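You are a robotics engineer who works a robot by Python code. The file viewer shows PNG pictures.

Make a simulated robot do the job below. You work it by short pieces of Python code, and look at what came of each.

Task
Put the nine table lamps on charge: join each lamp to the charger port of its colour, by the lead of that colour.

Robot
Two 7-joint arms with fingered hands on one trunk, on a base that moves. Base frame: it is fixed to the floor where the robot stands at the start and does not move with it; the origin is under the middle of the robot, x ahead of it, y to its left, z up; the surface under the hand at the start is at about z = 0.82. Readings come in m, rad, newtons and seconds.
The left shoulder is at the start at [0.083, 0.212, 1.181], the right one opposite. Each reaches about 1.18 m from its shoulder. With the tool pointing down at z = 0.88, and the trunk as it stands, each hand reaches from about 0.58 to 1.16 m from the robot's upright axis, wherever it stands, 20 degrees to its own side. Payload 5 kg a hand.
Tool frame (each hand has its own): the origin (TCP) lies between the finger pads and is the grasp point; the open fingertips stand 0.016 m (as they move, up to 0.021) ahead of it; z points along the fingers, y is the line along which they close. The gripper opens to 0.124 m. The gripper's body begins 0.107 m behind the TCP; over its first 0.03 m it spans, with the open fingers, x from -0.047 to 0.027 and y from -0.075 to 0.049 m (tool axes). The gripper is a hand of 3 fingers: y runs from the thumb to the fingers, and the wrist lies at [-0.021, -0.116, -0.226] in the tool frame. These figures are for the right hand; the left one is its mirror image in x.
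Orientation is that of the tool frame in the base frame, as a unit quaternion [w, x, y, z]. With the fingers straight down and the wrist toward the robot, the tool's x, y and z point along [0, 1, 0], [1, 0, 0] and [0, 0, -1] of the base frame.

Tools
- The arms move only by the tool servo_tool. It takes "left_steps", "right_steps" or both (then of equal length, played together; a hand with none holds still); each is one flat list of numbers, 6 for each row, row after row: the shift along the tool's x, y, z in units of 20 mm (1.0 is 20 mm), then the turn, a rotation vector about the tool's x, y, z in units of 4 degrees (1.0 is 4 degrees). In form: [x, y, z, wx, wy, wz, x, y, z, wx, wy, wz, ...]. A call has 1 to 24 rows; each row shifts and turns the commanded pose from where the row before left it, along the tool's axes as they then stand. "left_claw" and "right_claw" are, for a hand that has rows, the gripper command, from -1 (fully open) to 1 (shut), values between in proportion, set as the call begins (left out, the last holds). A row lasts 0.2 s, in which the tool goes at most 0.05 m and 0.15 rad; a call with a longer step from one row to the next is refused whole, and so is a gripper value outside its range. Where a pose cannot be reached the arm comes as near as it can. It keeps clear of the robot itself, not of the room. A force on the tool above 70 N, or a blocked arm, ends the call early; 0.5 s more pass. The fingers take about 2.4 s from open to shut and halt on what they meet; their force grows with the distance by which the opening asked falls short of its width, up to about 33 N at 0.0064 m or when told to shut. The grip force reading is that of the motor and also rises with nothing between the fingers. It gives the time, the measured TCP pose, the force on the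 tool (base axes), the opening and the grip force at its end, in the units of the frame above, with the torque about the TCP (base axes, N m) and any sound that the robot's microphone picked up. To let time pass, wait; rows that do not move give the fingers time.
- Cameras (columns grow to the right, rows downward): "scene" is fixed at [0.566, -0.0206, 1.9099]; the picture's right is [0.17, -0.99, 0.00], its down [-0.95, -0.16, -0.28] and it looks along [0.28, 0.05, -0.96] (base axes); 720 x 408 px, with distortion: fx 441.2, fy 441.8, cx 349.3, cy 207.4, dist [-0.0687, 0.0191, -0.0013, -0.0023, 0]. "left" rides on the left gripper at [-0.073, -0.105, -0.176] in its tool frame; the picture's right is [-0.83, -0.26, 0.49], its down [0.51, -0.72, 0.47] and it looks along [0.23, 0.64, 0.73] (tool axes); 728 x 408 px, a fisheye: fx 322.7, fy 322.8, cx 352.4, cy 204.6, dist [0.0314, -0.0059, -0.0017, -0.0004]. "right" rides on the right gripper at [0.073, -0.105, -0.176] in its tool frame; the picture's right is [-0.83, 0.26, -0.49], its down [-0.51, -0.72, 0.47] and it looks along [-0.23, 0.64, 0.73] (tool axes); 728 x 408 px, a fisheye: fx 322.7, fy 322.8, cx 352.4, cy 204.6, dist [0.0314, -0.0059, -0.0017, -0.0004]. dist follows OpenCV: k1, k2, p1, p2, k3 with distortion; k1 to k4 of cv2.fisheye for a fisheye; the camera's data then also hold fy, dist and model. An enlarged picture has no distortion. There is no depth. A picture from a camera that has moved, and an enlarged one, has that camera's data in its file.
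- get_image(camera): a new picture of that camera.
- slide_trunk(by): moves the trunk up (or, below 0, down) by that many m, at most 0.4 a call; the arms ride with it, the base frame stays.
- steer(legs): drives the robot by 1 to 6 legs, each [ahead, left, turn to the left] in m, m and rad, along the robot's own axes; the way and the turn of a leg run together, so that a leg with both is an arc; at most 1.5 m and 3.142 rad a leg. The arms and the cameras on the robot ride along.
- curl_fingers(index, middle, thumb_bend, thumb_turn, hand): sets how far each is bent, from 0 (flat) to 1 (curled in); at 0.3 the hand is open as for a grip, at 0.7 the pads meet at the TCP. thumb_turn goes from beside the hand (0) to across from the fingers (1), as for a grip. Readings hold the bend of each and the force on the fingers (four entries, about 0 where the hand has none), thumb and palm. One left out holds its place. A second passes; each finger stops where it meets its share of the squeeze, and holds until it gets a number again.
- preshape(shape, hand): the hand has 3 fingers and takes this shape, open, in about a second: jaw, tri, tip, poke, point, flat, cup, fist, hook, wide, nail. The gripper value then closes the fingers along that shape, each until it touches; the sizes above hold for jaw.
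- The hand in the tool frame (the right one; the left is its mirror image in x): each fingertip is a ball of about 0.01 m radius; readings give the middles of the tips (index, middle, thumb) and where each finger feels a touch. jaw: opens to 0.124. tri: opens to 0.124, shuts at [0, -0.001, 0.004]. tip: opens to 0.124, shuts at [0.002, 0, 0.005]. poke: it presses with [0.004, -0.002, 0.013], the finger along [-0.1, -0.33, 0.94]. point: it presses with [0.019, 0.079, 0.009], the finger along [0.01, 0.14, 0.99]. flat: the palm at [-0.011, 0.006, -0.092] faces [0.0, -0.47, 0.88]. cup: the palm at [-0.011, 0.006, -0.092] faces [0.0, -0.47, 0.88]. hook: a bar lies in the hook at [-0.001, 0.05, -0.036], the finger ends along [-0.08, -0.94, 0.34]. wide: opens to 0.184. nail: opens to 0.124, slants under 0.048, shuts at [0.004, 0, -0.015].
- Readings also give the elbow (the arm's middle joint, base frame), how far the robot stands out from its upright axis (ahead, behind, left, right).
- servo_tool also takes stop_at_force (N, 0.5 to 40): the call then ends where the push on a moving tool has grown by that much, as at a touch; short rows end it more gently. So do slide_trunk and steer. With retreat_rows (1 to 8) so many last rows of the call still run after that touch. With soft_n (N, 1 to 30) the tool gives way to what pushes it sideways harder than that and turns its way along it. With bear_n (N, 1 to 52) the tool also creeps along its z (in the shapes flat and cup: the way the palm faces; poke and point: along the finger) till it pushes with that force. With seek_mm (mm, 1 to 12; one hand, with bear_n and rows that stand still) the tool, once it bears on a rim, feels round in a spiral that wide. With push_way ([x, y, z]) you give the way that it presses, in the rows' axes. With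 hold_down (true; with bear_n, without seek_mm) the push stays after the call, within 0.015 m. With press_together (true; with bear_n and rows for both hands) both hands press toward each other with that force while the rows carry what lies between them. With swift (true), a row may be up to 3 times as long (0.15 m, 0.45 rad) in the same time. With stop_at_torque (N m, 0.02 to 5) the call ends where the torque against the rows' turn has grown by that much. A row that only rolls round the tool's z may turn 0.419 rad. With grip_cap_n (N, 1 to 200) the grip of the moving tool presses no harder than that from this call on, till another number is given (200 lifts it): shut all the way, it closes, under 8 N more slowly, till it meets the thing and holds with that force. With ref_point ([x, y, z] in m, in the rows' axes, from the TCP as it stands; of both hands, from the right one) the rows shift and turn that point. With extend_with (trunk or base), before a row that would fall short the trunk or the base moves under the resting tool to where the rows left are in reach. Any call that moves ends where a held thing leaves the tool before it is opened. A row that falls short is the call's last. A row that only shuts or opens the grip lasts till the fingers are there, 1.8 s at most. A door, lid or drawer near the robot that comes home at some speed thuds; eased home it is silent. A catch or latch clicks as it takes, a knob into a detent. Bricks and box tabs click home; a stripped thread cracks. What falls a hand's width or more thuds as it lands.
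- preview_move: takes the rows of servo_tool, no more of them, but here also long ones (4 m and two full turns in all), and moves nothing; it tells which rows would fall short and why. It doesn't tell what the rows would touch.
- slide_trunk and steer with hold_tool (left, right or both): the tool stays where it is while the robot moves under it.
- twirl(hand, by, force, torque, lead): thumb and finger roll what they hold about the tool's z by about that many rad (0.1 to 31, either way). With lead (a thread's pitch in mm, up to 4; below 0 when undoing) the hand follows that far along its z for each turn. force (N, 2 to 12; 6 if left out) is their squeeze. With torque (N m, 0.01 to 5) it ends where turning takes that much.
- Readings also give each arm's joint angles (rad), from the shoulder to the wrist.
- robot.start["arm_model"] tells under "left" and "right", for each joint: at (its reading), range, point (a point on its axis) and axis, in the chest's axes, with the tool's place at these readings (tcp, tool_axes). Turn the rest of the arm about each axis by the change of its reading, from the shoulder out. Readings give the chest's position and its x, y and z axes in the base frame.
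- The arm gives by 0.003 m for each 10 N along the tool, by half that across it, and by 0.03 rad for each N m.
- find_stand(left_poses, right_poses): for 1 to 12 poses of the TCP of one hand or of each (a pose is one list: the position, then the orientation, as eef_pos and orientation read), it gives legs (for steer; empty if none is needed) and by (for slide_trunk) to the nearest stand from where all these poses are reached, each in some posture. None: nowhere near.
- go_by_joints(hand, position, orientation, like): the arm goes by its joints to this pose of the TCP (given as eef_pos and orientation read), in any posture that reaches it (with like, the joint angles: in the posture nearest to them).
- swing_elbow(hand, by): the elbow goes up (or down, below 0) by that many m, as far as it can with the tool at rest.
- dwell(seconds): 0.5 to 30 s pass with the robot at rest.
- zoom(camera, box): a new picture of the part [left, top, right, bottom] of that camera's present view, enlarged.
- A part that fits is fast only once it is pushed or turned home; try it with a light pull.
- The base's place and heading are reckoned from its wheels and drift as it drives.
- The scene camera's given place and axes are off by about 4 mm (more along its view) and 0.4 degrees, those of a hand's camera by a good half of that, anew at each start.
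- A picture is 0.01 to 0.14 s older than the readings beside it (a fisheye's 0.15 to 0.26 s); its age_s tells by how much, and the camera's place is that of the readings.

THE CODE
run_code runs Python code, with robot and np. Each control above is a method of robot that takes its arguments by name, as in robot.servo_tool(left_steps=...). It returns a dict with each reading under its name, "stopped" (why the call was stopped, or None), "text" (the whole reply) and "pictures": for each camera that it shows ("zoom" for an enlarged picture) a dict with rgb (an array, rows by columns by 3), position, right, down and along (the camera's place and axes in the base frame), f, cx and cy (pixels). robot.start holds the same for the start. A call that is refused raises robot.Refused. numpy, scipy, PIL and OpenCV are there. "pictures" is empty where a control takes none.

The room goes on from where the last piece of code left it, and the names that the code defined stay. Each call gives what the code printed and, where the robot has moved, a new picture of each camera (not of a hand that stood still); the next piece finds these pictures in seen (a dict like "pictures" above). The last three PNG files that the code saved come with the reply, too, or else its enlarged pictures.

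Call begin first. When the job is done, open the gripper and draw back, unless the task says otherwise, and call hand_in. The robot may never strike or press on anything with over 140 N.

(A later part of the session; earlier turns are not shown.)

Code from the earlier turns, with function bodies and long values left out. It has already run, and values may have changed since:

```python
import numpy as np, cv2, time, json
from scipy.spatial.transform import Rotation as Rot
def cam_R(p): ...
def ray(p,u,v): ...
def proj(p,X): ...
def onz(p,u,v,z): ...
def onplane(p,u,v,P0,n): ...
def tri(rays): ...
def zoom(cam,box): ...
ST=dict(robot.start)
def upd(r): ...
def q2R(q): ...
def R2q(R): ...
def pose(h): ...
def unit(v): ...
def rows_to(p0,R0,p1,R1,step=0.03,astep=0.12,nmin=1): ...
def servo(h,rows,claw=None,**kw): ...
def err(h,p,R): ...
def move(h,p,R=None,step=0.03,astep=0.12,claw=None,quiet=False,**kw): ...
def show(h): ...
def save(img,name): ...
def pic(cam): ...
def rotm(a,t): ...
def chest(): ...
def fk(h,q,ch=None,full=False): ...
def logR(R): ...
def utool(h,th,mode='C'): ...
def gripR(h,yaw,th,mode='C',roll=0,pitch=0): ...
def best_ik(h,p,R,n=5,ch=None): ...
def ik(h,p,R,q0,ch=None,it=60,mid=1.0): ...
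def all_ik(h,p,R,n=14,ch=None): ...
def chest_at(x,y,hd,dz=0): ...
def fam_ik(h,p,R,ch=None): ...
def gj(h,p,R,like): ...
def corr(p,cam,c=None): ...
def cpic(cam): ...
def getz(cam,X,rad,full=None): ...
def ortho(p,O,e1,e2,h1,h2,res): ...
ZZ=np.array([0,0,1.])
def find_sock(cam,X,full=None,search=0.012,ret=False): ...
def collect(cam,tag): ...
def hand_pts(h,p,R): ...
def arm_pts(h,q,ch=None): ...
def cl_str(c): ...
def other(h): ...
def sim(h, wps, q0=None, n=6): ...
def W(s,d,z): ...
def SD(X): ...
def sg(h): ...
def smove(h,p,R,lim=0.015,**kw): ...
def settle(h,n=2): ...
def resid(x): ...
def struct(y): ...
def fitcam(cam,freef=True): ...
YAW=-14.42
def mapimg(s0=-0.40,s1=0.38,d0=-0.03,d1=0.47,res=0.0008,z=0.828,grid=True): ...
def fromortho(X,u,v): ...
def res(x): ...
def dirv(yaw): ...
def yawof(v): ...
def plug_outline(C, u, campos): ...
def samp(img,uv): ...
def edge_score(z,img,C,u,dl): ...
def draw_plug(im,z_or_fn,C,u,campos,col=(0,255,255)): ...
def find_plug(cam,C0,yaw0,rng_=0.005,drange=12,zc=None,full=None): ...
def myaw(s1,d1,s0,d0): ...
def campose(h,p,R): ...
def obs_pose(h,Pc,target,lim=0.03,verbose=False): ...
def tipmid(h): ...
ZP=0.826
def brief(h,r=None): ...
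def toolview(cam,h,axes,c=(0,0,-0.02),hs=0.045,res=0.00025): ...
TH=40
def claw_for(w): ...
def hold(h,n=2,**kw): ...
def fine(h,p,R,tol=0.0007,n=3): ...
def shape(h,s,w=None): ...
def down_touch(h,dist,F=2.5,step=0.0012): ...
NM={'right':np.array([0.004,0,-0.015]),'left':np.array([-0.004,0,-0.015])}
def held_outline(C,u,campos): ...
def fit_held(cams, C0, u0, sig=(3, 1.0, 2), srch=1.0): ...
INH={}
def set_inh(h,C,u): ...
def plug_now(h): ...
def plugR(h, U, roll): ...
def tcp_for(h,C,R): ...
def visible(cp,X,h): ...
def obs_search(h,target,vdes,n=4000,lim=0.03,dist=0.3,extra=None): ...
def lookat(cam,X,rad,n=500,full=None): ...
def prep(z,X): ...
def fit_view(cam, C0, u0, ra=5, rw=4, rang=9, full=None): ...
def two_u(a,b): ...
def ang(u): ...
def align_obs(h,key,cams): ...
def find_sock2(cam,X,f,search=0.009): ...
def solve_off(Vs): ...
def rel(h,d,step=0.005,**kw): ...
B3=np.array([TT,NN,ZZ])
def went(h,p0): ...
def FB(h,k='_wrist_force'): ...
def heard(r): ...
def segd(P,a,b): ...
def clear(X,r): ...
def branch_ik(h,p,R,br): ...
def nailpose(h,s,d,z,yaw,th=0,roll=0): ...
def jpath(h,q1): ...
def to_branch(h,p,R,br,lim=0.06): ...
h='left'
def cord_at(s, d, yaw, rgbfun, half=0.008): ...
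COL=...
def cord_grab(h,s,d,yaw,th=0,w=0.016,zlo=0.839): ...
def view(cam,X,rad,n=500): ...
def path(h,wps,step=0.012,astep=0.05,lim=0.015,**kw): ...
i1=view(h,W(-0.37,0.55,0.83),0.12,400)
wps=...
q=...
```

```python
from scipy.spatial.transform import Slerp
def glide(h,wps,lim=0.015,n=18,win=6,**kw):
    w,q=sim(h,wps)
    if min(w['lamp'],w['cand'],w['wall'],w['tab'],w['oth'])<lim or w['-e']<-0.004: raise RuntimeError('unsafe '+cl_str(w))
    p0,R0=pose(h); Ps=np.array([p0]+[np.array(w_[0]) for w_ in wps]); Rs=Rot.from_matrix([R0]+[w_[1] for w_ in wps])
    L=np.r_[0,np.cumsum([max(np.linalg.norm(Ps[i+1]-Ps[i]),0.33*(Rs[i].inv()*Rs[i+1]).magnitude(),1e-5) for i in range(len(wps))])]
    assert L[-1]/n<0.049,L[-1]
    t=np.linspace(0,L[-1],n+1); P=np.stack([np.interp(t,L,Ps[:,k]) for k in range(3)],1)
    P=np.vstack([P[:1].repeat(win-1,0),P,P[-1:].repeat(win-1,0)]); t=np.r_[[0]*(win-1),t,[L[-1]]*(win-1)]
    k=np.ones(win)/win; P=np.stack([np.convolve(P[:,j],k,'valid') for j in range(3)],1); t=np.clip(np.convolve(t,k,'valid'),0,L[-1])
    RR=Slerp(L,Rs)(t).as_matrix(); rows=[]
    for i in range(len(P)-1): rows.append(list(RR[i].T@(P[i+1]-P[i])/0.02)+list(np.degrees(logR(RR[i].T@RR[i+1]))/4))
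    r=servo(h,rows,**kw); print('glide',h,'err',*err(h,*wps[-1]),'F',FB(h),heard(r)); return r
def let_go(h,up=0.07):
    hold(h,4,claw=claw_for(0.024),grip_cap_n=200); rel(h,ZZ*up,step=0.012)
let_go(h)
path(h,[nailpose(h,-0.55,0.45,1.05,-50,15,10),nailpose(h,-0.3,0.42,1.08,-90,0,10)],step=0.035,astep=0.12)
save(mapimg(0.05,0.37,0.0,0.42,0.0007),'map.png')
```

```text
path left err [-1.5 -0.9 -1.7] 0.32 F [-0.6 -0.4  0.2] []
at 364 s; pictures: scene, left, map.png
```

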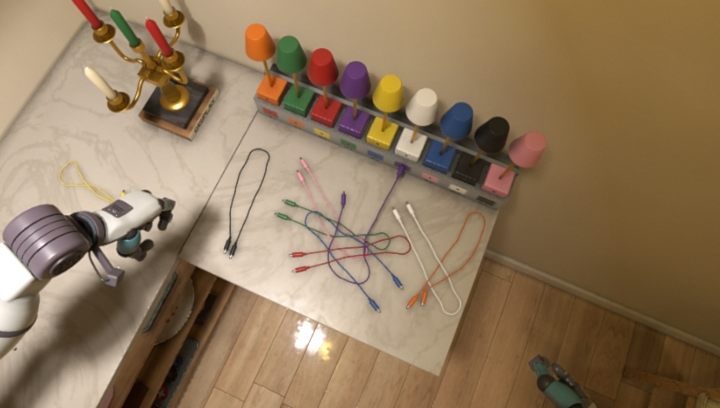

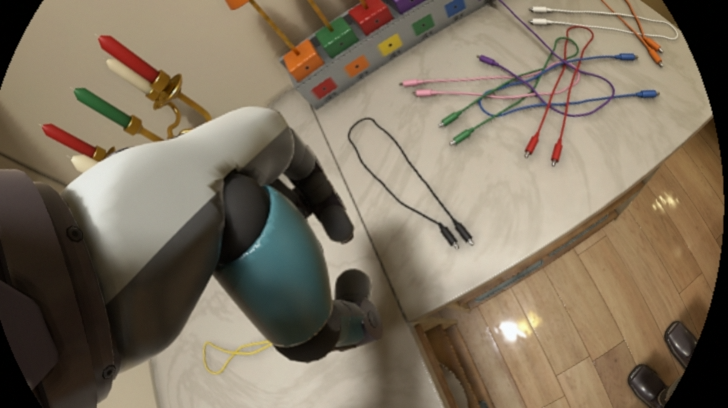

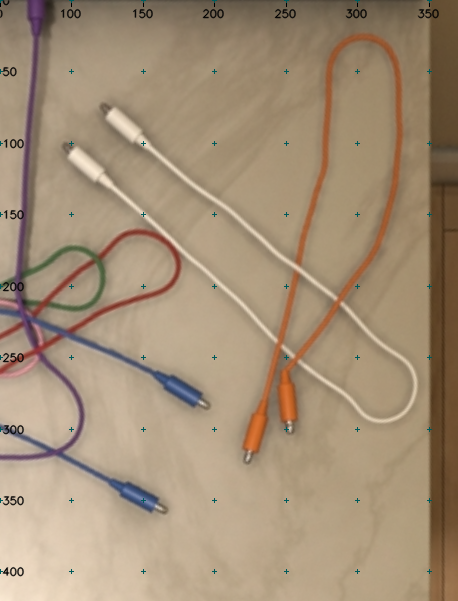

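```python
sd,im=cord_at(0.329,0.082,-180,COL['orange'])
path(h,[nailpose(h,0.0,0.3,1.05,-130,0,5),nailpose(h,0.3,0.14,0.97,-180,-12)],step=0.035,astep=0.12)
im2=cord_grab(h,sd[0],sd[1],-180,-12)
path(h,[nailpose(h,0.30,0.09,0.95,-175,-12),nailpose(h,0.28,0.11,1.06,-170,-10)],step=0.006); hold(h)
save(np.hstack([im2,view('right',W(0.27,0.2,0.89),0.15,400)]),'a.png')
```

```text
cord [330.8  82.  822. ]
path left err [ 3.9 -1.3 -2.3] 0.64 F [0.2 0.1 0.2] []
move left err [-0.4 -0.2 -0.4] 0.13 F [0.2, 0.4, -0.5]
move left err [ 0.6 -1.   0.2] 0.14 F [-0.5, 0.1, -0.3]
STOPPED stopped in row 13 (left hand): the force on the tool changed by as much as was asked; the commanded pose now lies on the row's line, as far along as the tool got
nails at [331.8  82.4 832.5] [[-0.0097, 0.0121, -0.0036], None, None]
l t 384.0 SD [333.3  77.5 854.1] F [0.5, 1.1, 0.1] open 0.0 grip 13.5 ff [0.0, 0.0, 0.0, 0.0, 0.0, 0.0]
   tips [-0.0058, 0.0057, -0.013] [-0.0031, -0.0078, -0.0154] touch None stopped None
path left err [ 1.8  1.2 -0.2] 0.44 F [-0.5 -0.2 -0.4] []
at 393 s; pictures: scene, left, a.png
```

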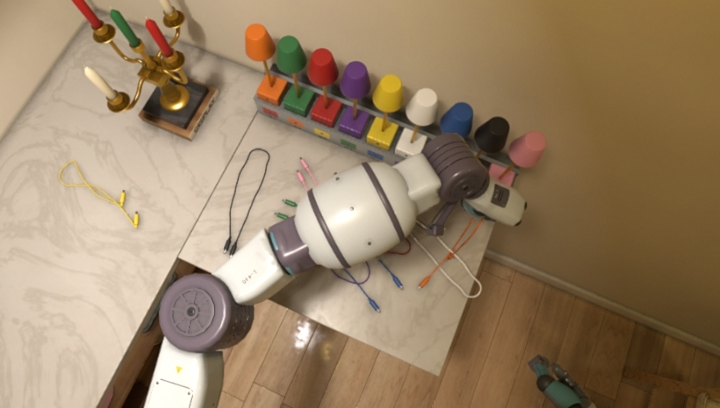

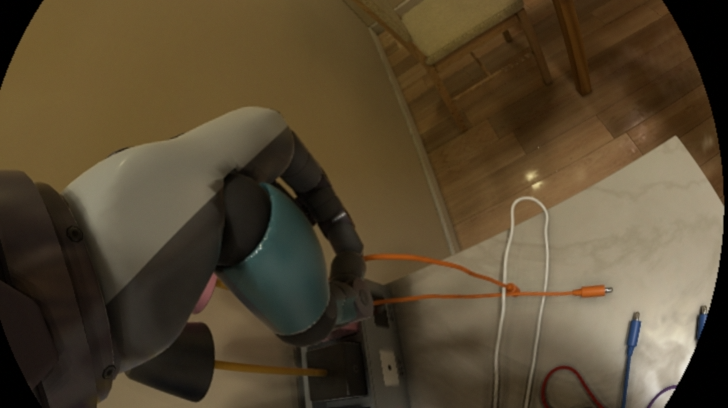

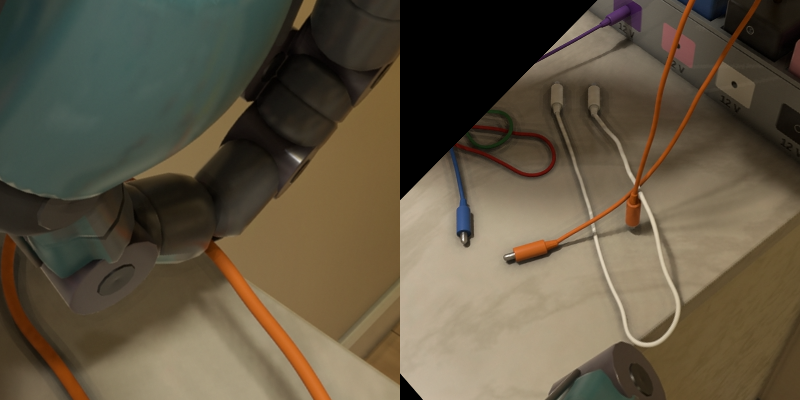

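```python
path(h,[nailpose(h,0.21,0.12,1.13,-165,-5,10)],step=0.005); hold(h)
i1=view('right',W(0.26,0.2,0.88),0.15,400)
path(h,[nailpose(h,0.19,0.14,1.18,-160,0,15)],step=0.004); hold(h)
save(np.hstack([i1,view('right',W(0.26,0.2,0.88),0.15,400)]),'a.png')
```

```text
path left err [-0.2  2.3  0.2] 0.27 F [ 0.6 -0.6 -1.1] []
path left err [-0.5 -0.6 -0.7] 0.32 F [ 0.9 -0.6 -0.2] []
at 403 s; pictures: scene, left, a.png
```

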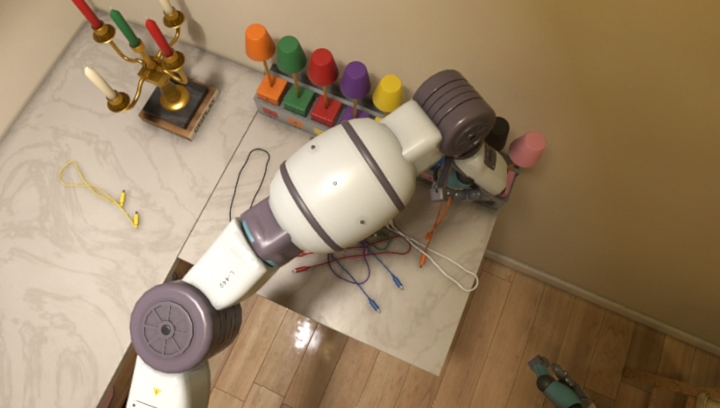

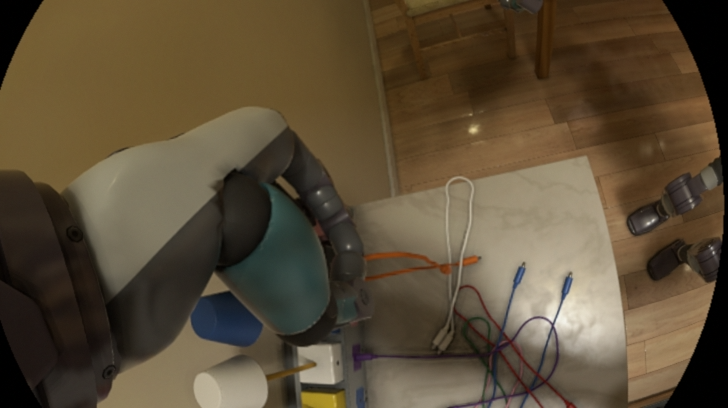

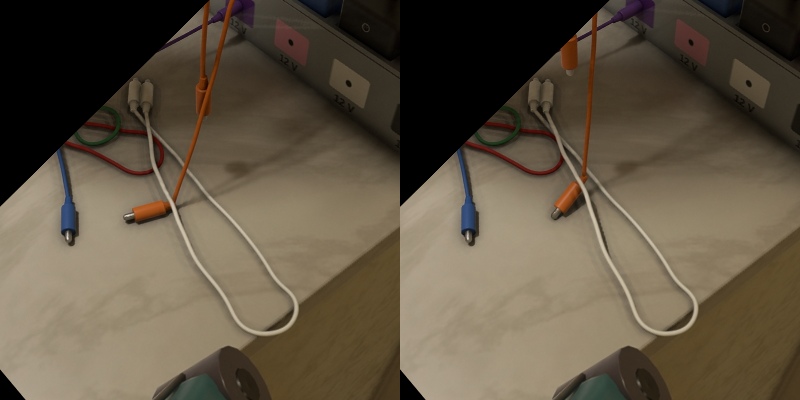

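```python
path(h,[nailpose(h,0.2,0.17,1.225,-155,0,20)],step=0.003); hold(h)
i1=view('right',W(0.23,0.19,0.88),0.12,400)
path(h,[nailpose(h,0.2,0.19,1.28,-150,0,20)],step=0.003); hold(h)
save(np.hstack([i1,view('right',W(0.23,0.19,0.88),0.12,400)]),'a.png')
```

```text
path left err [-1.2 -0.9  0.6] 0.26 F [0.1 0.  0.3] ['heard: thud']
Traceback (most recent call last):
  File "code56", line 3, in <module>
    i1=view('right',W(0.23,0.19,0.88),0.12,400)
  File "code47", line 4, in view
    def view(cam,X,rad,n=500): return lookat(cam,np.array(X),rad,n)
                                      ~~~~~~^^^^^^^^^^^^^^^^^^^^^^^
  File "code32", line 3, in lookat
    z=getz(cam,X,rad*1.35,full); v=unit(X-z['position']); e1=unit(np.cross(v,ZZ)) if abs(v[2])<0.93 else unit(TT-v*(TT@v)); e2=np.cross(v,e1)
                                          ~^^^^^^^^^^^^
TypeError: 'NoneType' object is not subscriptable
at 408 s; pictures: scene, left
```

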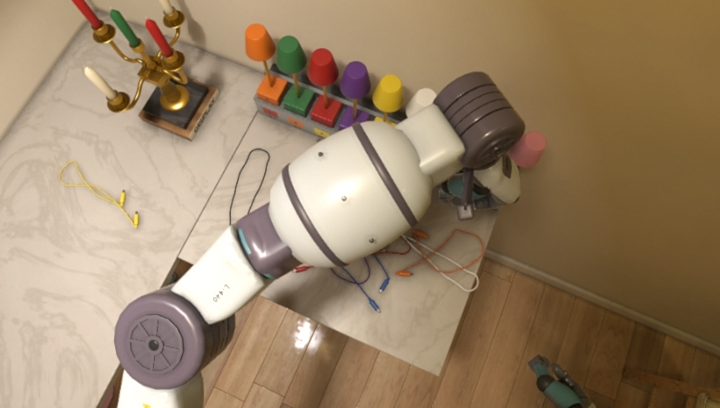

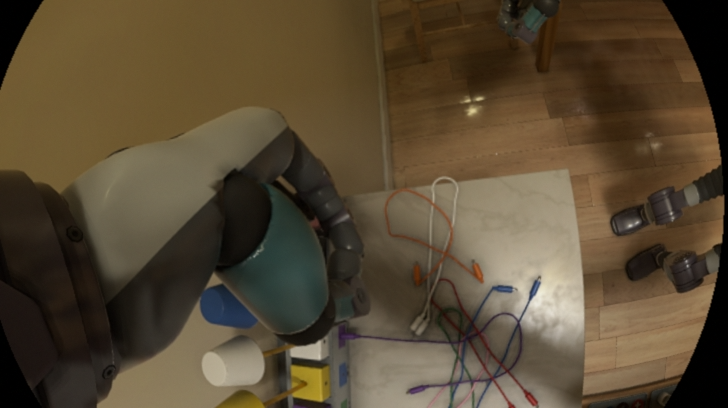

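```python
show('left')
hold(h,2,claw=claw_for(0.024),grip_cap_n=200)
path(h,[nailpose(h,0.0,0.3,1.2,-130,0,10),nailpose(h,-0.33,0.45,1.1,-90,0,10)],step=0.035,astep=0.12)
save(mapimg(res=0.001),'map.png')
save(mapimg(0.03,0.39,0.07,0.37,0.00045),'m1.png')
```

```text
left_eef_pos [0.8054, -0.1636, 1.2113]
  left_orientation [-0.172, 0.981, 0.091, -0.015]
  left_wrist_force [-0.4, 0.0, -0.2]
  left_wrist_torque [-0.01, -0.03, 0.0]
  left_opening 0.0
  left_finger_force 29.9
  left_shape nail
  left_bend [0.76, 0.97, 0.57, 1.0]
  left_finger forces [0.0, 0.0, 0.0, 0.1, 0.0, 0.1]
  left_fingertips [[-0.0072, 0.0061, -0.0151], [0.0131, -0.0035, -0.0638], [-0.002, -0.0059, -0.0174]]
  left_joint angles [2.445, 0.024, -1.496, 0.901, 1.916, -1.567, -0.454]
  left_elbow [0.538, 0.1859, 1.3403]
  left_mean force [0.19, 0.08, 0.21]
  left_touch [[-0.0097, -0.0001, -0.0068], None, None]
path left err [0.4 0.4 1.3] 0.21 F [ 0.3 -0.1  0.6] []
at 416 s; pictures: scene, left, map.png, m1.png
```

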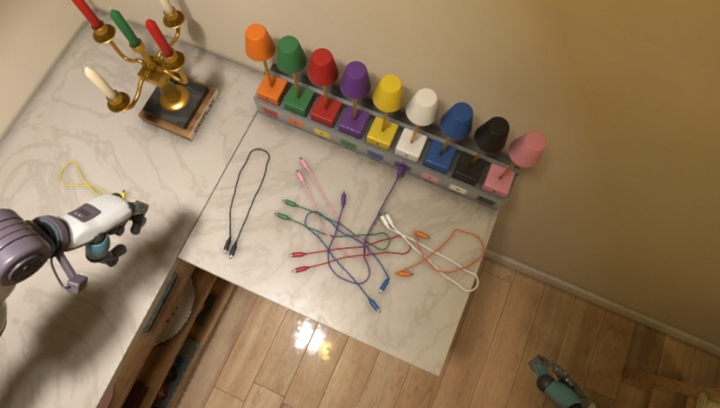

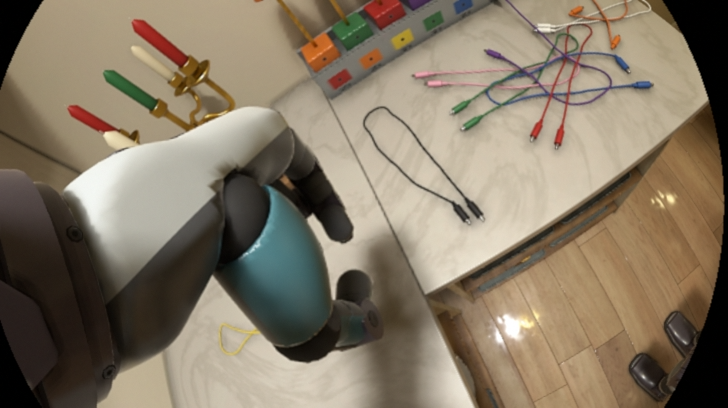

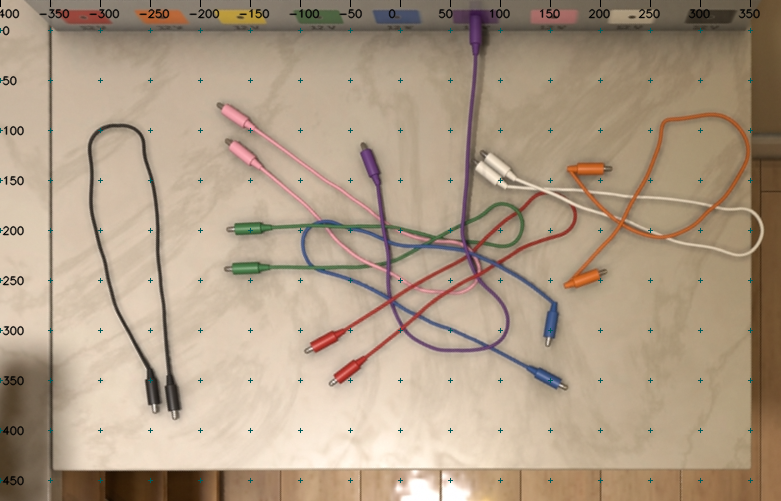

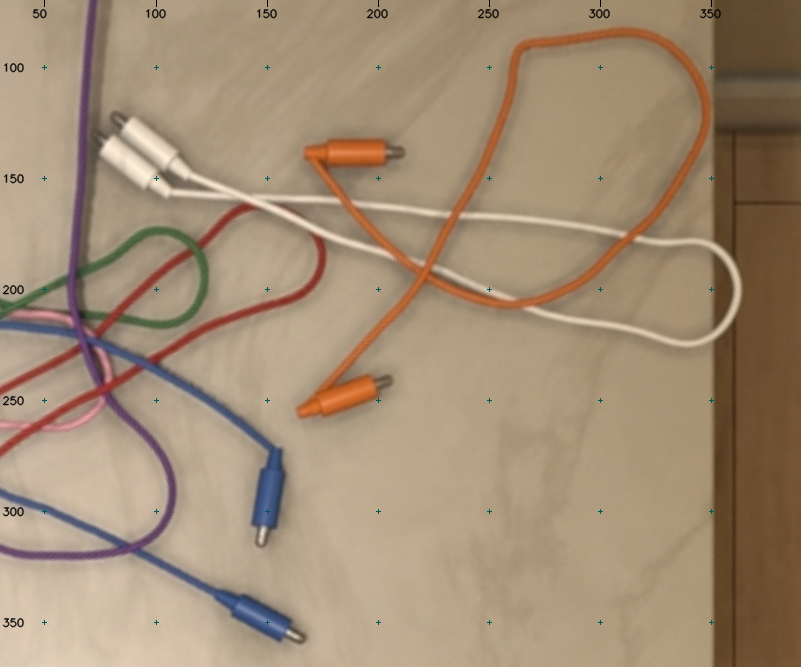

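```python
h='left'
Ca,Ya,im=find_plug('scene',W(0.190,0.138,ZP),YAW-90,0.005)
smove(h,*nailpose(h,-0.05,0.34,1.12,-120,0,10))
to_branch(h,*nailpose(h,-0.05,0.34,1.1,-80,30,10),'A')
def hover(h,C,Y,back=0.05,up=0.05,th=None,w=0.021,refine=True,via=None):
    th=TH if th is None else th
    R=gripR(h,Y,th); shape(h,'nail',w)
    P=C+ZZ*up-dirv(Y)*back-R@NM[h]
    path(h,(via or [])+[(P+ZZ*0.08,R)],step=0.035,astep=0.12); smove(h,P,R,lim=0.005,quiet=True); hold(h)
    print('at the plug:',cl_str(sim(h,[(C+ZZ*0.005-R@NM[h],R)])[0]),ST[h+'_joint angles'])
    return find_plug(h,C,Y,0.004,6)
def pinch(h,C,Y,th=None,back=0.003,dyaw=3,lift=0.03):
    th=TH if th is None else th
    R=gripR(h,Y-dyaw*sg(h),th); G=C-dirv(Y)*back
    move(h,G+ZZ*0.035-R@NM[h],R,quiet=True); fine(h,G+ZZ*0.016-R@NM[h],R,tol=0.001)
    r=down_touch(h,0.016); p,R_=pose(h); print('nails off by',(B3@(p+R_@NM[h]-G)*1000).round(1),r.get(h+'_touch'))
    i0=lookat(h,G,0.035,300)
    r=hold(h,6,claw=1,grip_cap_n=6,bear_n=3,push_way=list(utool(h,th)[1])); brief(h,r)
    rel(h,ZZ*0.012,step=0.004); hold(h,3,claw=1,grip_cap_n=15); r=hold(h,3,claw=1,grip_cap_n=200)
    rel(h,ZZ*(lift-0.012),step=0.006); r=hold(h); brief(h,r)
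    p,R_=pose(h); ut=utool(h,th)[0]
    INH[h]=(np.array([0.002*sg(h),-0.002,-0.0085])+ut*(back-0.003),unit(ut*0.6+np.array([0.839*sg(h),-0.084,0.538])*0.4+[0,-0.05,0]))
    return np.hstack([i0,lookat(h,p+R_@NM[h],0.035,300)])
C,Y,im2=hover(h,Ca,Ya)
save(np.hstack([im,im2]),'a.png')
```

```text
plug scene [190.5 138.1 826. ] yaw -103.5 score 7.79
move left err [-0.  -1.3  0.3] 0.17 F [0.9, -0.7, -0.6]
joint path lamp 206 tip 175 wall 230 cand 322 tab 269 oth 338
gj left None [0.6 1.1 0.8] 0.18 [2.049, 0.991, -1.248, 2.005, -1.649, 1.182, -1.97] [0.3748, 0.5931, 1.1731]
path left err [-3.1 -2.   1.1] 0.19 F [-1.2  1.  -0.5] []
at the plug: lamp 81 tip 107 wall 166 cand 357 tab 10 jm 809 -e -0 oth 314 [1.742, 0.489, -1.36, 1.496, -1.936, 0.661, -2.147]
plug left [193.  136.7 826. ] yaw -104.3 score 8.09
at 431 s; pictures: scene, left, a.png
```

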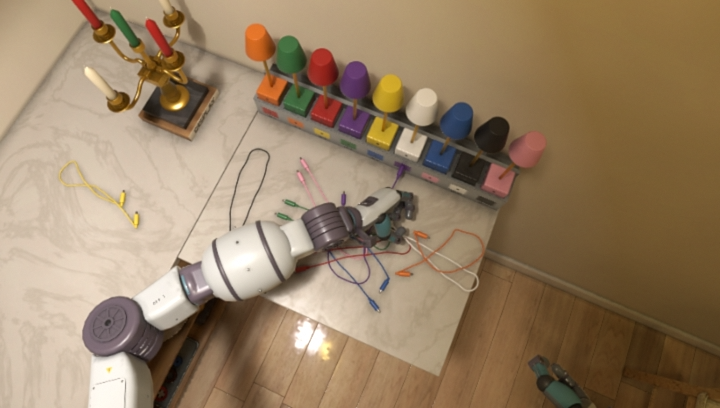

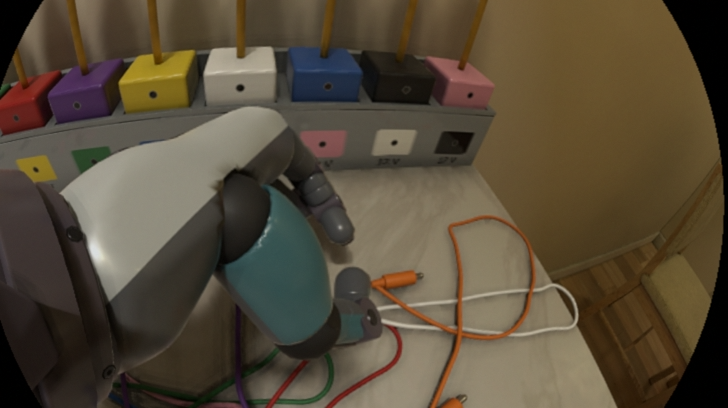

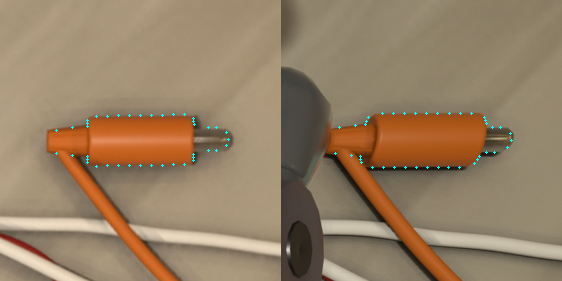

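```python
im=pinch(h,C,Y)
C_,u_=plug_now(h); a=fit_view(h,C_,u_); print(a['score'],a['x'])
save(im,'a.png'); save(a['im'],'b.png')
```

```text
STOPPED stopped in row 9 (left hand): the force on the tool changed by as much as was asked; the commanded pose now lies on the row's line, as far along as the tool got
nails off by [-0.7  1.2 10.6] None
l t 439.6 SD [195.7 135.4 823. ] F [-0.3, -0.8, 2.4] open 0.0025 grip 5.8 ff [6.9, 0.0, 0.1, 0.0, 6.3, 0.0]
   tips [-0.006, 0.0104, -0.0127] [-0.0033, -0.0155, -0.0156] touch [[-0.0004, 0.0032, -0.0049], None, [-0.0012, -0.0081, -0.0053]] stopped None
STOPPED stopped in row 3 (left hand): the held thing left the tool; the commanded pose is now the measured one
l t 443.9 SD [195.3 135.6 851. ] F [1.1, 0.3, -0.3] open 0.0 grip 33.1 ff [0.0, 0.0, 0.0, 0.1, 0.0, 0.0]
   tips [-0.0075, 0.0038, -0.0161] [-0.0017, -0.009, -0.0184] touch None stopped None
2.6997526198374655 [-3.613  -1.2167  1.5251]
at 444 s; pictures: scene, left, a.png, b.png
```

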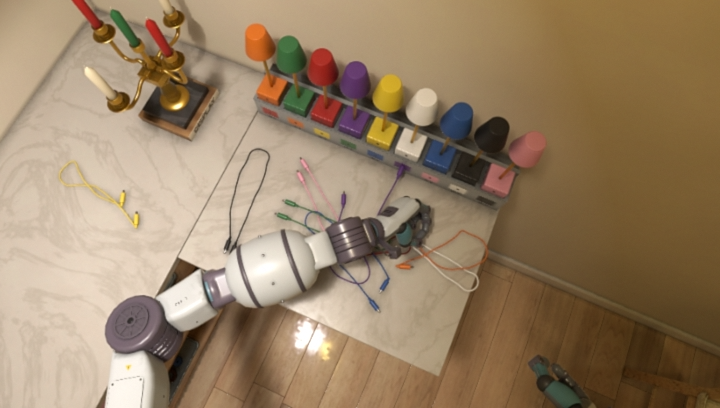

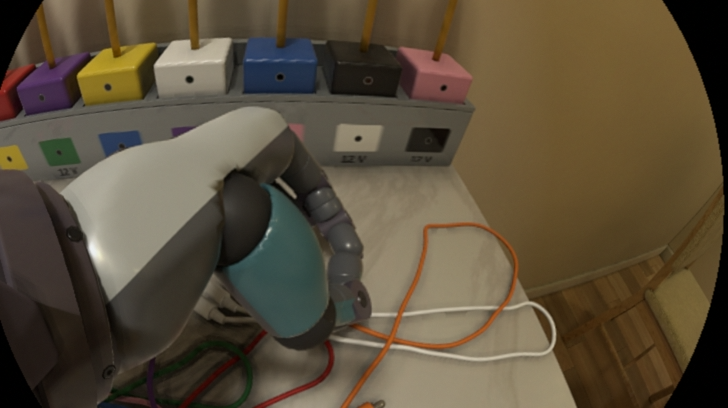

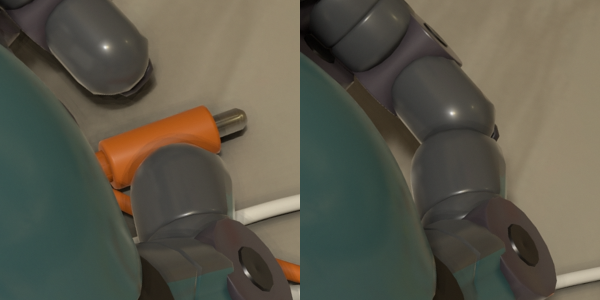

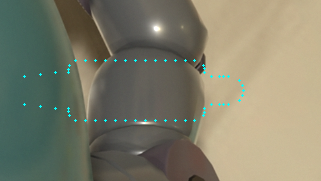

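```python
hold(h,3,claw=claw_for(0.021)); rel(h,ZZ*0.04,step=0.01)
path(h,[nailpose(h,-0.08,0.3,1.02,-85,35,0)],step=0.035)
save(mapimg(0.03,0.39,0.05,0.37,0.0005),'m1.png')
```

```text
path left err [ 0.5 -0.3 -2.3] 0.29 F [-0.6  0.2  0.2] []
at 449 s; pictures: scene, left, m1.png
```

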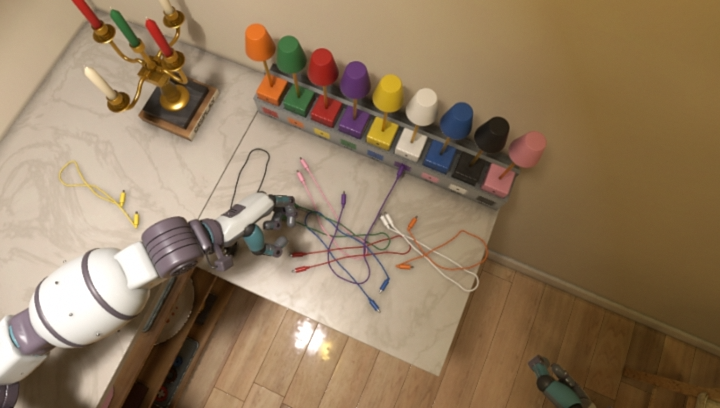

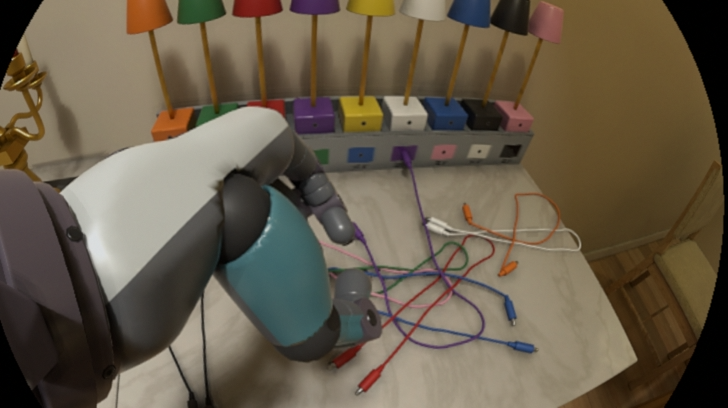

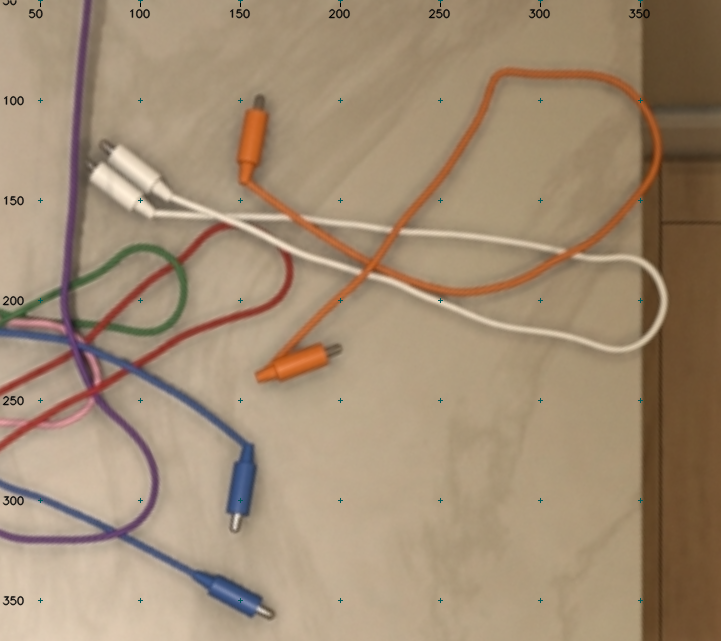

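```python
def pinch(h,C,Y,th=None,back=0.003,dyaw=3,lift=0.03,maxh=0.0075):
    th=TH if th is None else th
    R=gripR(h,Y-dyaw*sg(h),th); G=C-dirv(Y)*back; DN=list(utool(h,th)[1])
    move(h,G+ZZ*0.035-R@NM[h],R,quiet=True); fine(h,G+ZZ*0.016-R@NM[h],R,tol=0.001)
    r=down_touch(h,0.016); p,R_=pose(h); off=B3@(p+R_@NM[h]-G); print('nails off by',(off*1000).round(1),r.get(h+'_touch'))
    if off[2]>maxh:
        r=hold(h,6,bear_n=4,push_way=DN); p,R_=pose(h); off=B3@(p+R_@NM[h]-G); print('pressed: off by',(off*1000).round(1),r.get(h+'_touch'))
    i0=lookat(h,G,0.035,300); save(i0,'p.png')
    if off[2]>maxh:
        rel(h,ZZ*0.02); raise RuntimeError('nails too high')
    r=hold(h,6,claw=1,grip_cap_n=6,bear_n=3,push_way=DN); brief(h,r)
    rel(h,ZZ*0.005,step=0.0025); r=hold(h,3,claw=1,grip_cap_n=15); r=hold(h,3,claw=1,grip_cap_n=CAP)
    t=r.get(h+'_touch')
    if not t or t[0] is None or t[2] is None or (t[0][2]+t[2][2])/2>-0.0062:
        brief(h,r); raise RuntimeError('poor grip')
    rel(h,ZZ*(lift-0.005),step=0.006); r=hold(h); brief(h,r)
    p,R_=pose(h); ut=utool(h,th)[0]
    INH[h]=(np.array([0.002*sg(h),-0.002,-0.0085])+ut*(back-0.003),unit(ut*0.6+np.array([0.839*sg(h),-0.084,0.538])*0.4+[0,-0.02,0]))
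    C_,u_=plug_now(h); a=fit_view(h,C_,u_); print('in hand',round(a['score'],2),a['x'].round(1))
    save(np.hstack([i0,cv2.resize(a['im'],(532,300))]),'p.png')
CAP=26
Ca,Ya,im=find_plug('scene',W(0.156,0.118,ZP),YAW-12,0.005)
C,Y,im2=hover(h,Ca,Ya)
save(np.hstack([im,im2]),'a.png')
pinch(h,C,Y)
```

```text
plug scene [156.7 118.5 826. ] yaw -25.1 score 7.70
path left err [-0.7 -2.5  1.5] 0.4 F [ 0.4 -0.3  0.5] []
at the plug: lamp 121 tip 96 wall 181 cand 396 tab 10 jm 438 -e -0 oth 158 [2.007, 0.194, -1.785, 1.646, -2.55, 1.682, -0.237]
plug left [156.9 114.3 826. ] yaw -25.4 score 7.97
STOPPED stopped in row 6 (left hand): the force on the tool changed by as much as was asked; the commanded pose now lies on the row's line, as far along as the tool got
nails off by [-0.1 -1.5 12.8] [None, [0.0226, 0.0455, -0.0276], None]
pressed: off by [ 0.5 -2.2  8.4] [None, [0.0208, 0.0466, -0.0286], None]
Traceback (most recent call last):
  File "code61", line 26, in <module>
    pinch(h,C,Y)
    ~~~~~^^^^^^^
  File "code61", line 11, in pinch
    rel(h,ZZ*0.02); raise RuntimeError('nails too high')
                    ^^^^^^^^^^^^^^^^^^^^^^^^^^^^^^^^^^^^
RuntimeError: nails too high
at 463 s; pictures: scene, left, a.png, p.png
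```

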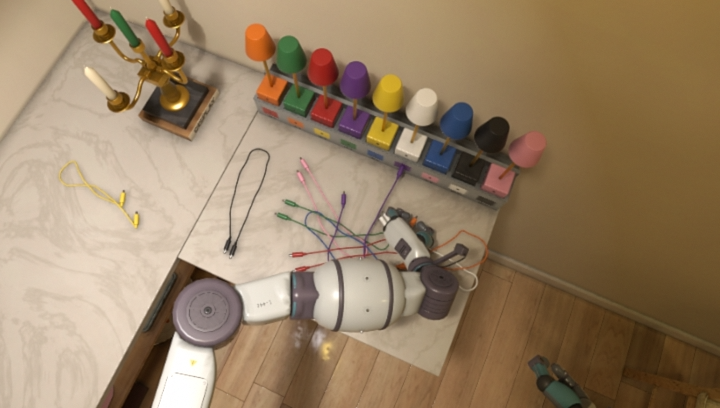

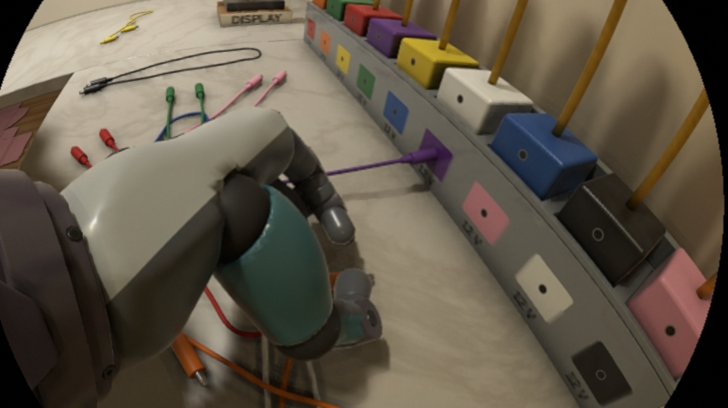

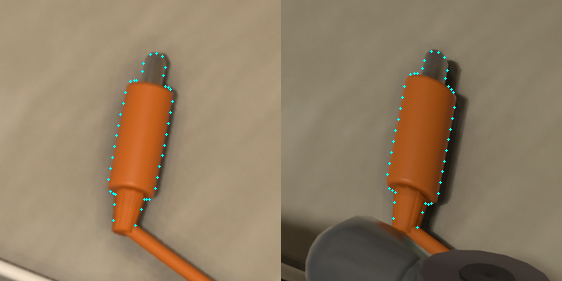

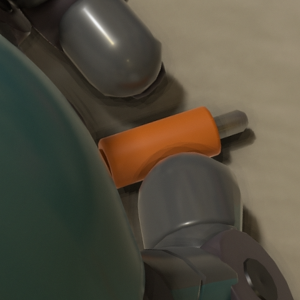

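```python
C,Y,im2=hover(h,C,Y,th=18,back=0.03)
pinch(h,C,Y,th=18,back=0.001)
```

```text
path left err [-0.   0.4 -0.6] 0.36 F [ 0.2 -0.6 -0.2] []
at the plug: lamp 101 tip 97 wall 182 cand 421 tab 22 jm 394 -e -0 oth 154 [2.046, 0.084, -1.726, 1.381, -2.238, 1.731, -0.6]
plug left [158.3 117.2 826. ] yaw -25.6 score 6.59
STOPPED stopped in row 12 (left hand): the force on the tool changed by as much as was asked; the commanded pose now lies on the row's line, as far along as the tool got
nails off by [0.2 0.1 5.6] [None, None, [0.0021, -0.0144, -0.0054]]
l t 475.8 SD [157.7 116.9 814.9] F [1.0, 0.9, 1.8] open 0.005 grip 6.0 ff [5.2, 0.0, 0.0, 0.0, 6.6, 0.1]
   tips [-0.0064, 0.0107, -0.0155] [-0.0029, -0.015, -0.0167] touch [[-0.0043, 0.0037, -0.0117], None, [-0.0032, -0.0072, -0.0114]] stopped None
l t 480.0 SD [159.3 117.2 843.9] F [-0.2, -0.3, 0.4] open 0.0031 grip 11.4 ff [9.9, 0.0, 0.0, 0.0, 9.2, 0.0]
   tips [-0.0064, 0.0104, -0.0144] [-0.0025, -0.0136, -0.0172] touch [[-0.0023, 0.0036, -0.0114], None, [-0.004, -0.0067, -0.0113]] stopped None
in hand 5.73 [ 3.3 -2.8 -1.3]
at 480 s; pictures: scene, left, p.png
```

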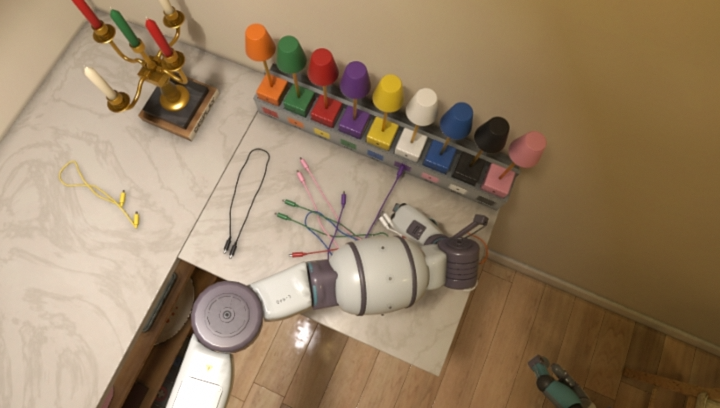

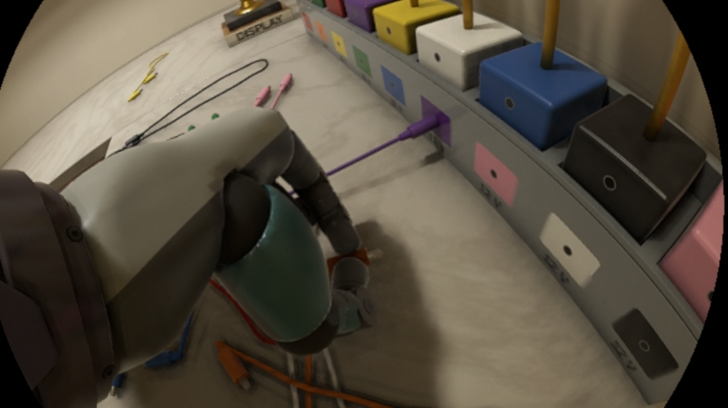

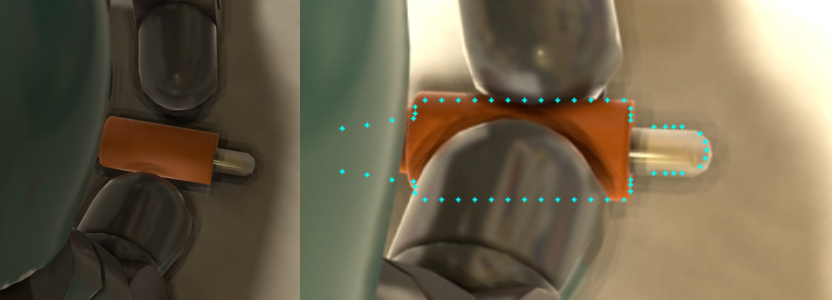

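```python
up=[nailpose(h,0.22,0.16,1.0,-30,25,15),nailpose(h,0.23,0.18,1.2,-45,35,25),nailpose(h,0.2,0.22,1.48,-55,55,35)]
over=[nailpose(h,-0.15,0.3,1.48,-45,55,35),nailpose(h,-0.42,0.4,1.48,-25,55,35),nailpose(h,-0.49,0.57,1.48,-15,55,35)]
lay=[nailpose(h,-0.49,0.58,1.41,-15,55,35),nailpose(h,-0.56,0.58,1.35,-15,50,35),nailpose(h,-0.76,0.6,1.17,-15,40,25),nailpose(h,-0.78,0.68,1.07,-20,30,15),nailpose(h,-0.62,0.68,0.92,-30,20,5),nailpose(h,-0.56,0.67,0.85,-30,18,0)]
q=None
for w in up+over+lay:
    c,q=sim(h,[w],q); print(SD(w[0]).round(2),cl_str(c),q.round(1))
c,q=sim(h,[nailpose(h,-0.56,0.67,0.83,-30,40,0)],q); print(cl_str(c),q.round(1))
path(h,up[:2],step=0.008); hold(h)
```

```text
[0.22 0.16 0.99] lamp 114 tip 110 wall 195 cand 382 tab 83 jm 414 -e -0 oth 153 [ 2.3  0.2 -1.7  1.6 -2.   1.4 -0.7]
[0.24 0.18 1.19] lamp 135 tip 141 wall 220 cand 374 tab 215 jm 611 -e -0 oth 197 [ 2.4  0.3 -1.4  1.6 -1.7  1.4 -1. ]
[0.21 0.22 1.47] lamp 179 tip 174 wall 234 cand 376 tab 329 jm 472 -e -0 oth 278 [ 2.5  0.3 -1.1  1.4 -1.5  1.4 -1. ]
[-0.14  0.3   1.47] lamp 372 tip 366 wall 280 cand 369 tab 332 jm 438 -e -0 oth 376 [ 2.5  0.8 -1.1  1.5 -1.4  1.6 -1.2]
[-0.41  0.39  1.47] lamp 433 tip 420 wall 373 cand 287 tab 319 jm 319 -e -0 oth 591 [ 2.5  1.1 -1.   1.4 -1.5  1.7 -1.3]
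[-0.48  0.56  1.47] lamp 563 tip 527 wall 502 cand 307 tab 303 jm 165 -e -0 oth 621 [ 2.5  1.4 -0.9  1.5 -1.5  1.8 -1.3]
[-0.48  0.57  1.4 ] lamp 667 tip 623 wall 636 cand 364 tab 290 jm 233 -e -0 oth 633 [ 2.2  1.5 -0.8  1.7 -1.5  1.7 -1.3]
[-0.55  0.57  1.34] lamp 667 tip 622 wall 641 cand 342 tab 288 jm 344 -e -0 oth 636 [ 2.1  1.6 -0.8  1.6 -1.4  1.6 -1.5]
[-0.75  0.6   1.16] lamp 672 tip 632 wall 645 cand 342 tab 283 jm 419 -e -0 oth 636 [ 1.7  1.6 -0.8  1.1 -1.5  1.4 -2.2]
[-0.77  0.68  1.06] lamp 751 tip 732 wall 690 cand 431 tab 245 jm 537 -e -0 oth 635 [ 1.6  1.8 -1.   1.2 -1.3  1.1 -2.5]
[-0.62  0.68  0.9 ] lamp 725 tip 717 wall 738 cand 436 tab 107 jm 559 -e -0 oth 630 [ 1.5  2.  -1.3  1.8 -1.7  0.6 -2.2]
[-0.56  0.67  0.83] lamp 691 tip 686 wall 728 cand 417 tab 41 jm 515 -e -0 oth 631 [ 1.5  1.9 -1.5  2.  -2.3  0.5 -1.6]
lamp 699 tip 681 wall 727 cand 413 tab 9 jm 561 -e -0 oth 632 [ 1.8  1.9 -1.8  1.9 -2.2  0.1 -1.6]
path left err [-1.1  2.2  0.6] 0.39 F [ 0.3 -0.5  0. ] []
at 491 s; pictures: scene, left
```

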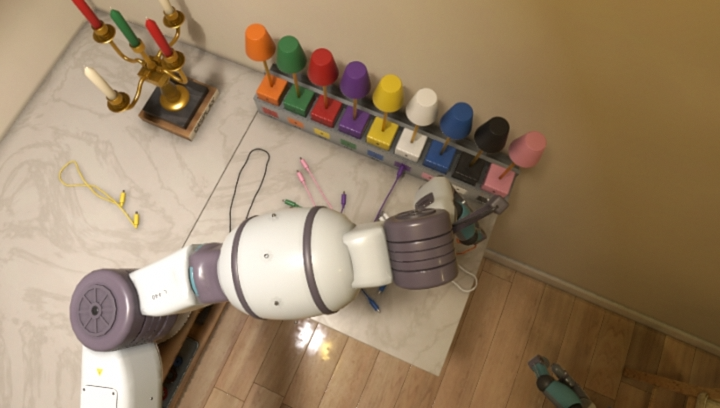

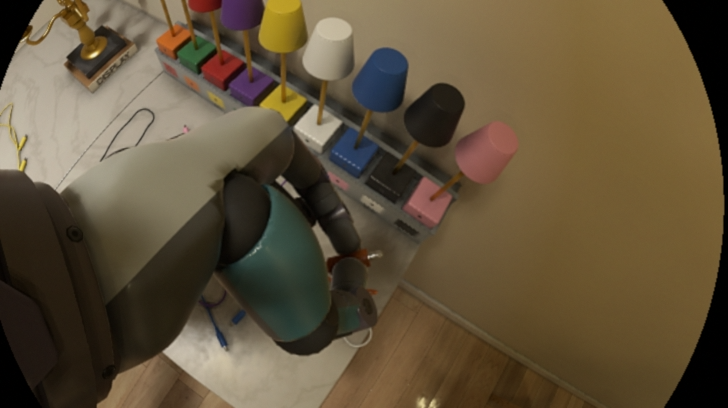

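```python
WATCH_R=(W(0.52,0.3,0.98),gripR('right',YAW+70,70,'C',40))
cp=campose('right',*WATCH_R); print(SD(cp['position']),proj(cp,np.array([W(0.2,0.2,0.83),W(-0.3,0.2,0.83),W(0.3,0.4,0.83),W(0.2,0.2,1.2)])))
smove('right',*WATCH_R)
path(h,[nailpose(h,0.2,0.22,1.39,-52,50,32)],step=0.008); hold(h)
path(h,up[2:],step=0.004); r=upd(robot.dwell(seconds=2))
save(view('right',W(0.2,0.22,0.92),0.16),'a.png')
```

```text
[0.6571 0.3519 1.1495] [[263.8641 291.6089]
 [188.7535 358.6907]
 [350.5817 386.4153]
 [ 33.7792 321.7637]]
move right err [ 0.3 -1.1  1.9] 0.36 F [0.5, 0.1, -0.8]
path left err [ 1.2  1.5 -0. ] 0.15 F [0.7 0.3 0. ] []
path left err [-1.1  1.2 -0.3] 0.09 F [-0.4  0.3 -0.6] []
at 507 s; pictures: scene, right, left, a.png
```

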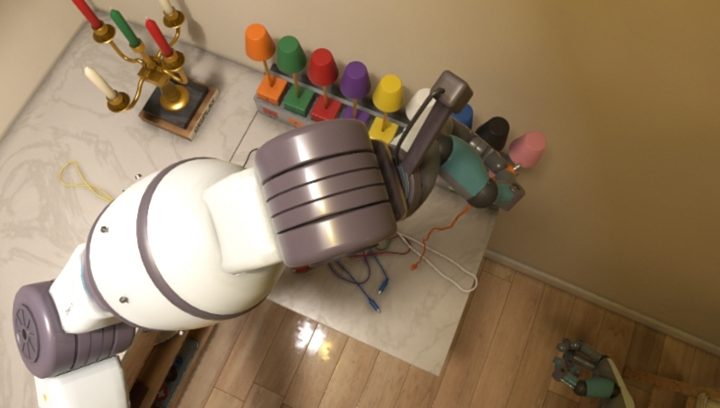

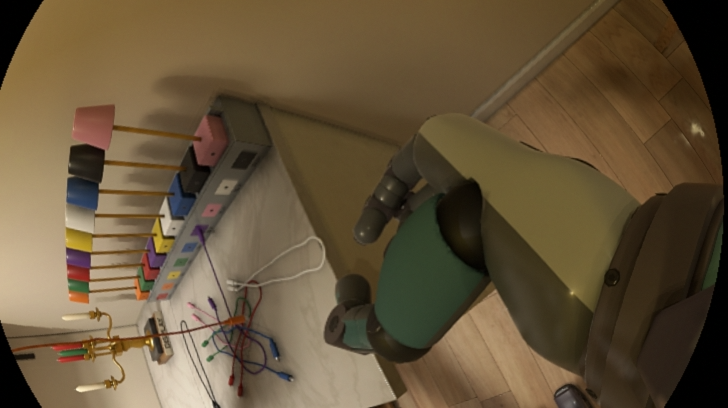

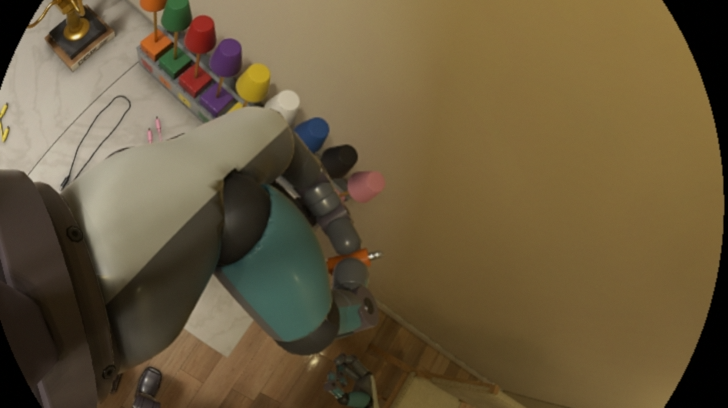

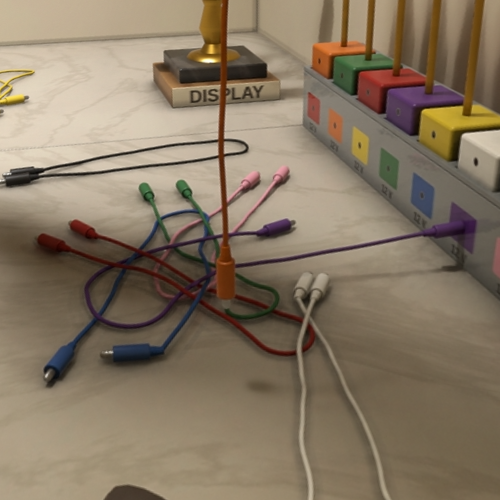

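```python
glide(h,over[:1],n=16,win=8); glide(h,over[1:],n=16,win=8); upd(robot.dwell(seconds=2))
path(h,lay[:2],step=0.005); path(h,lay[2:],step=0.009); r=hold(h); brief(h,r)
```

```text
glide left err [ 1.2  0.9 -3.5] 0.16 F [ 0.7  0.3 -0.5] []
glide left err [2.5 0.2 2.5] 0.61 F [-0.   0.2  0.1] []
path left err [ 2.4 -0.8 -1. ] 0.73 F [ 0.5  0.1 -0.1] []
path left err [-5.1 -0.1  0. ] 0.27 F [ 0.6 -1.5  1.2] []
l t 546.4 SD [-558.1  674.3  834.6] F [0.3, -0.2, -0.1] open 0.0029 grip 11.7 ff [12.0, 0.1, 0.0, 0.0, 10.9, 0.0]
   tips [-0.0064, 0.0104, -0.0144] [-0.0027, -0.0153, -0.0157] touch [[-0.0017, 0.0027, -0.0076], None, [-0.0013, -0.0072, -0.0119]] stopped None
at 546 s; pictures: scene, left
```

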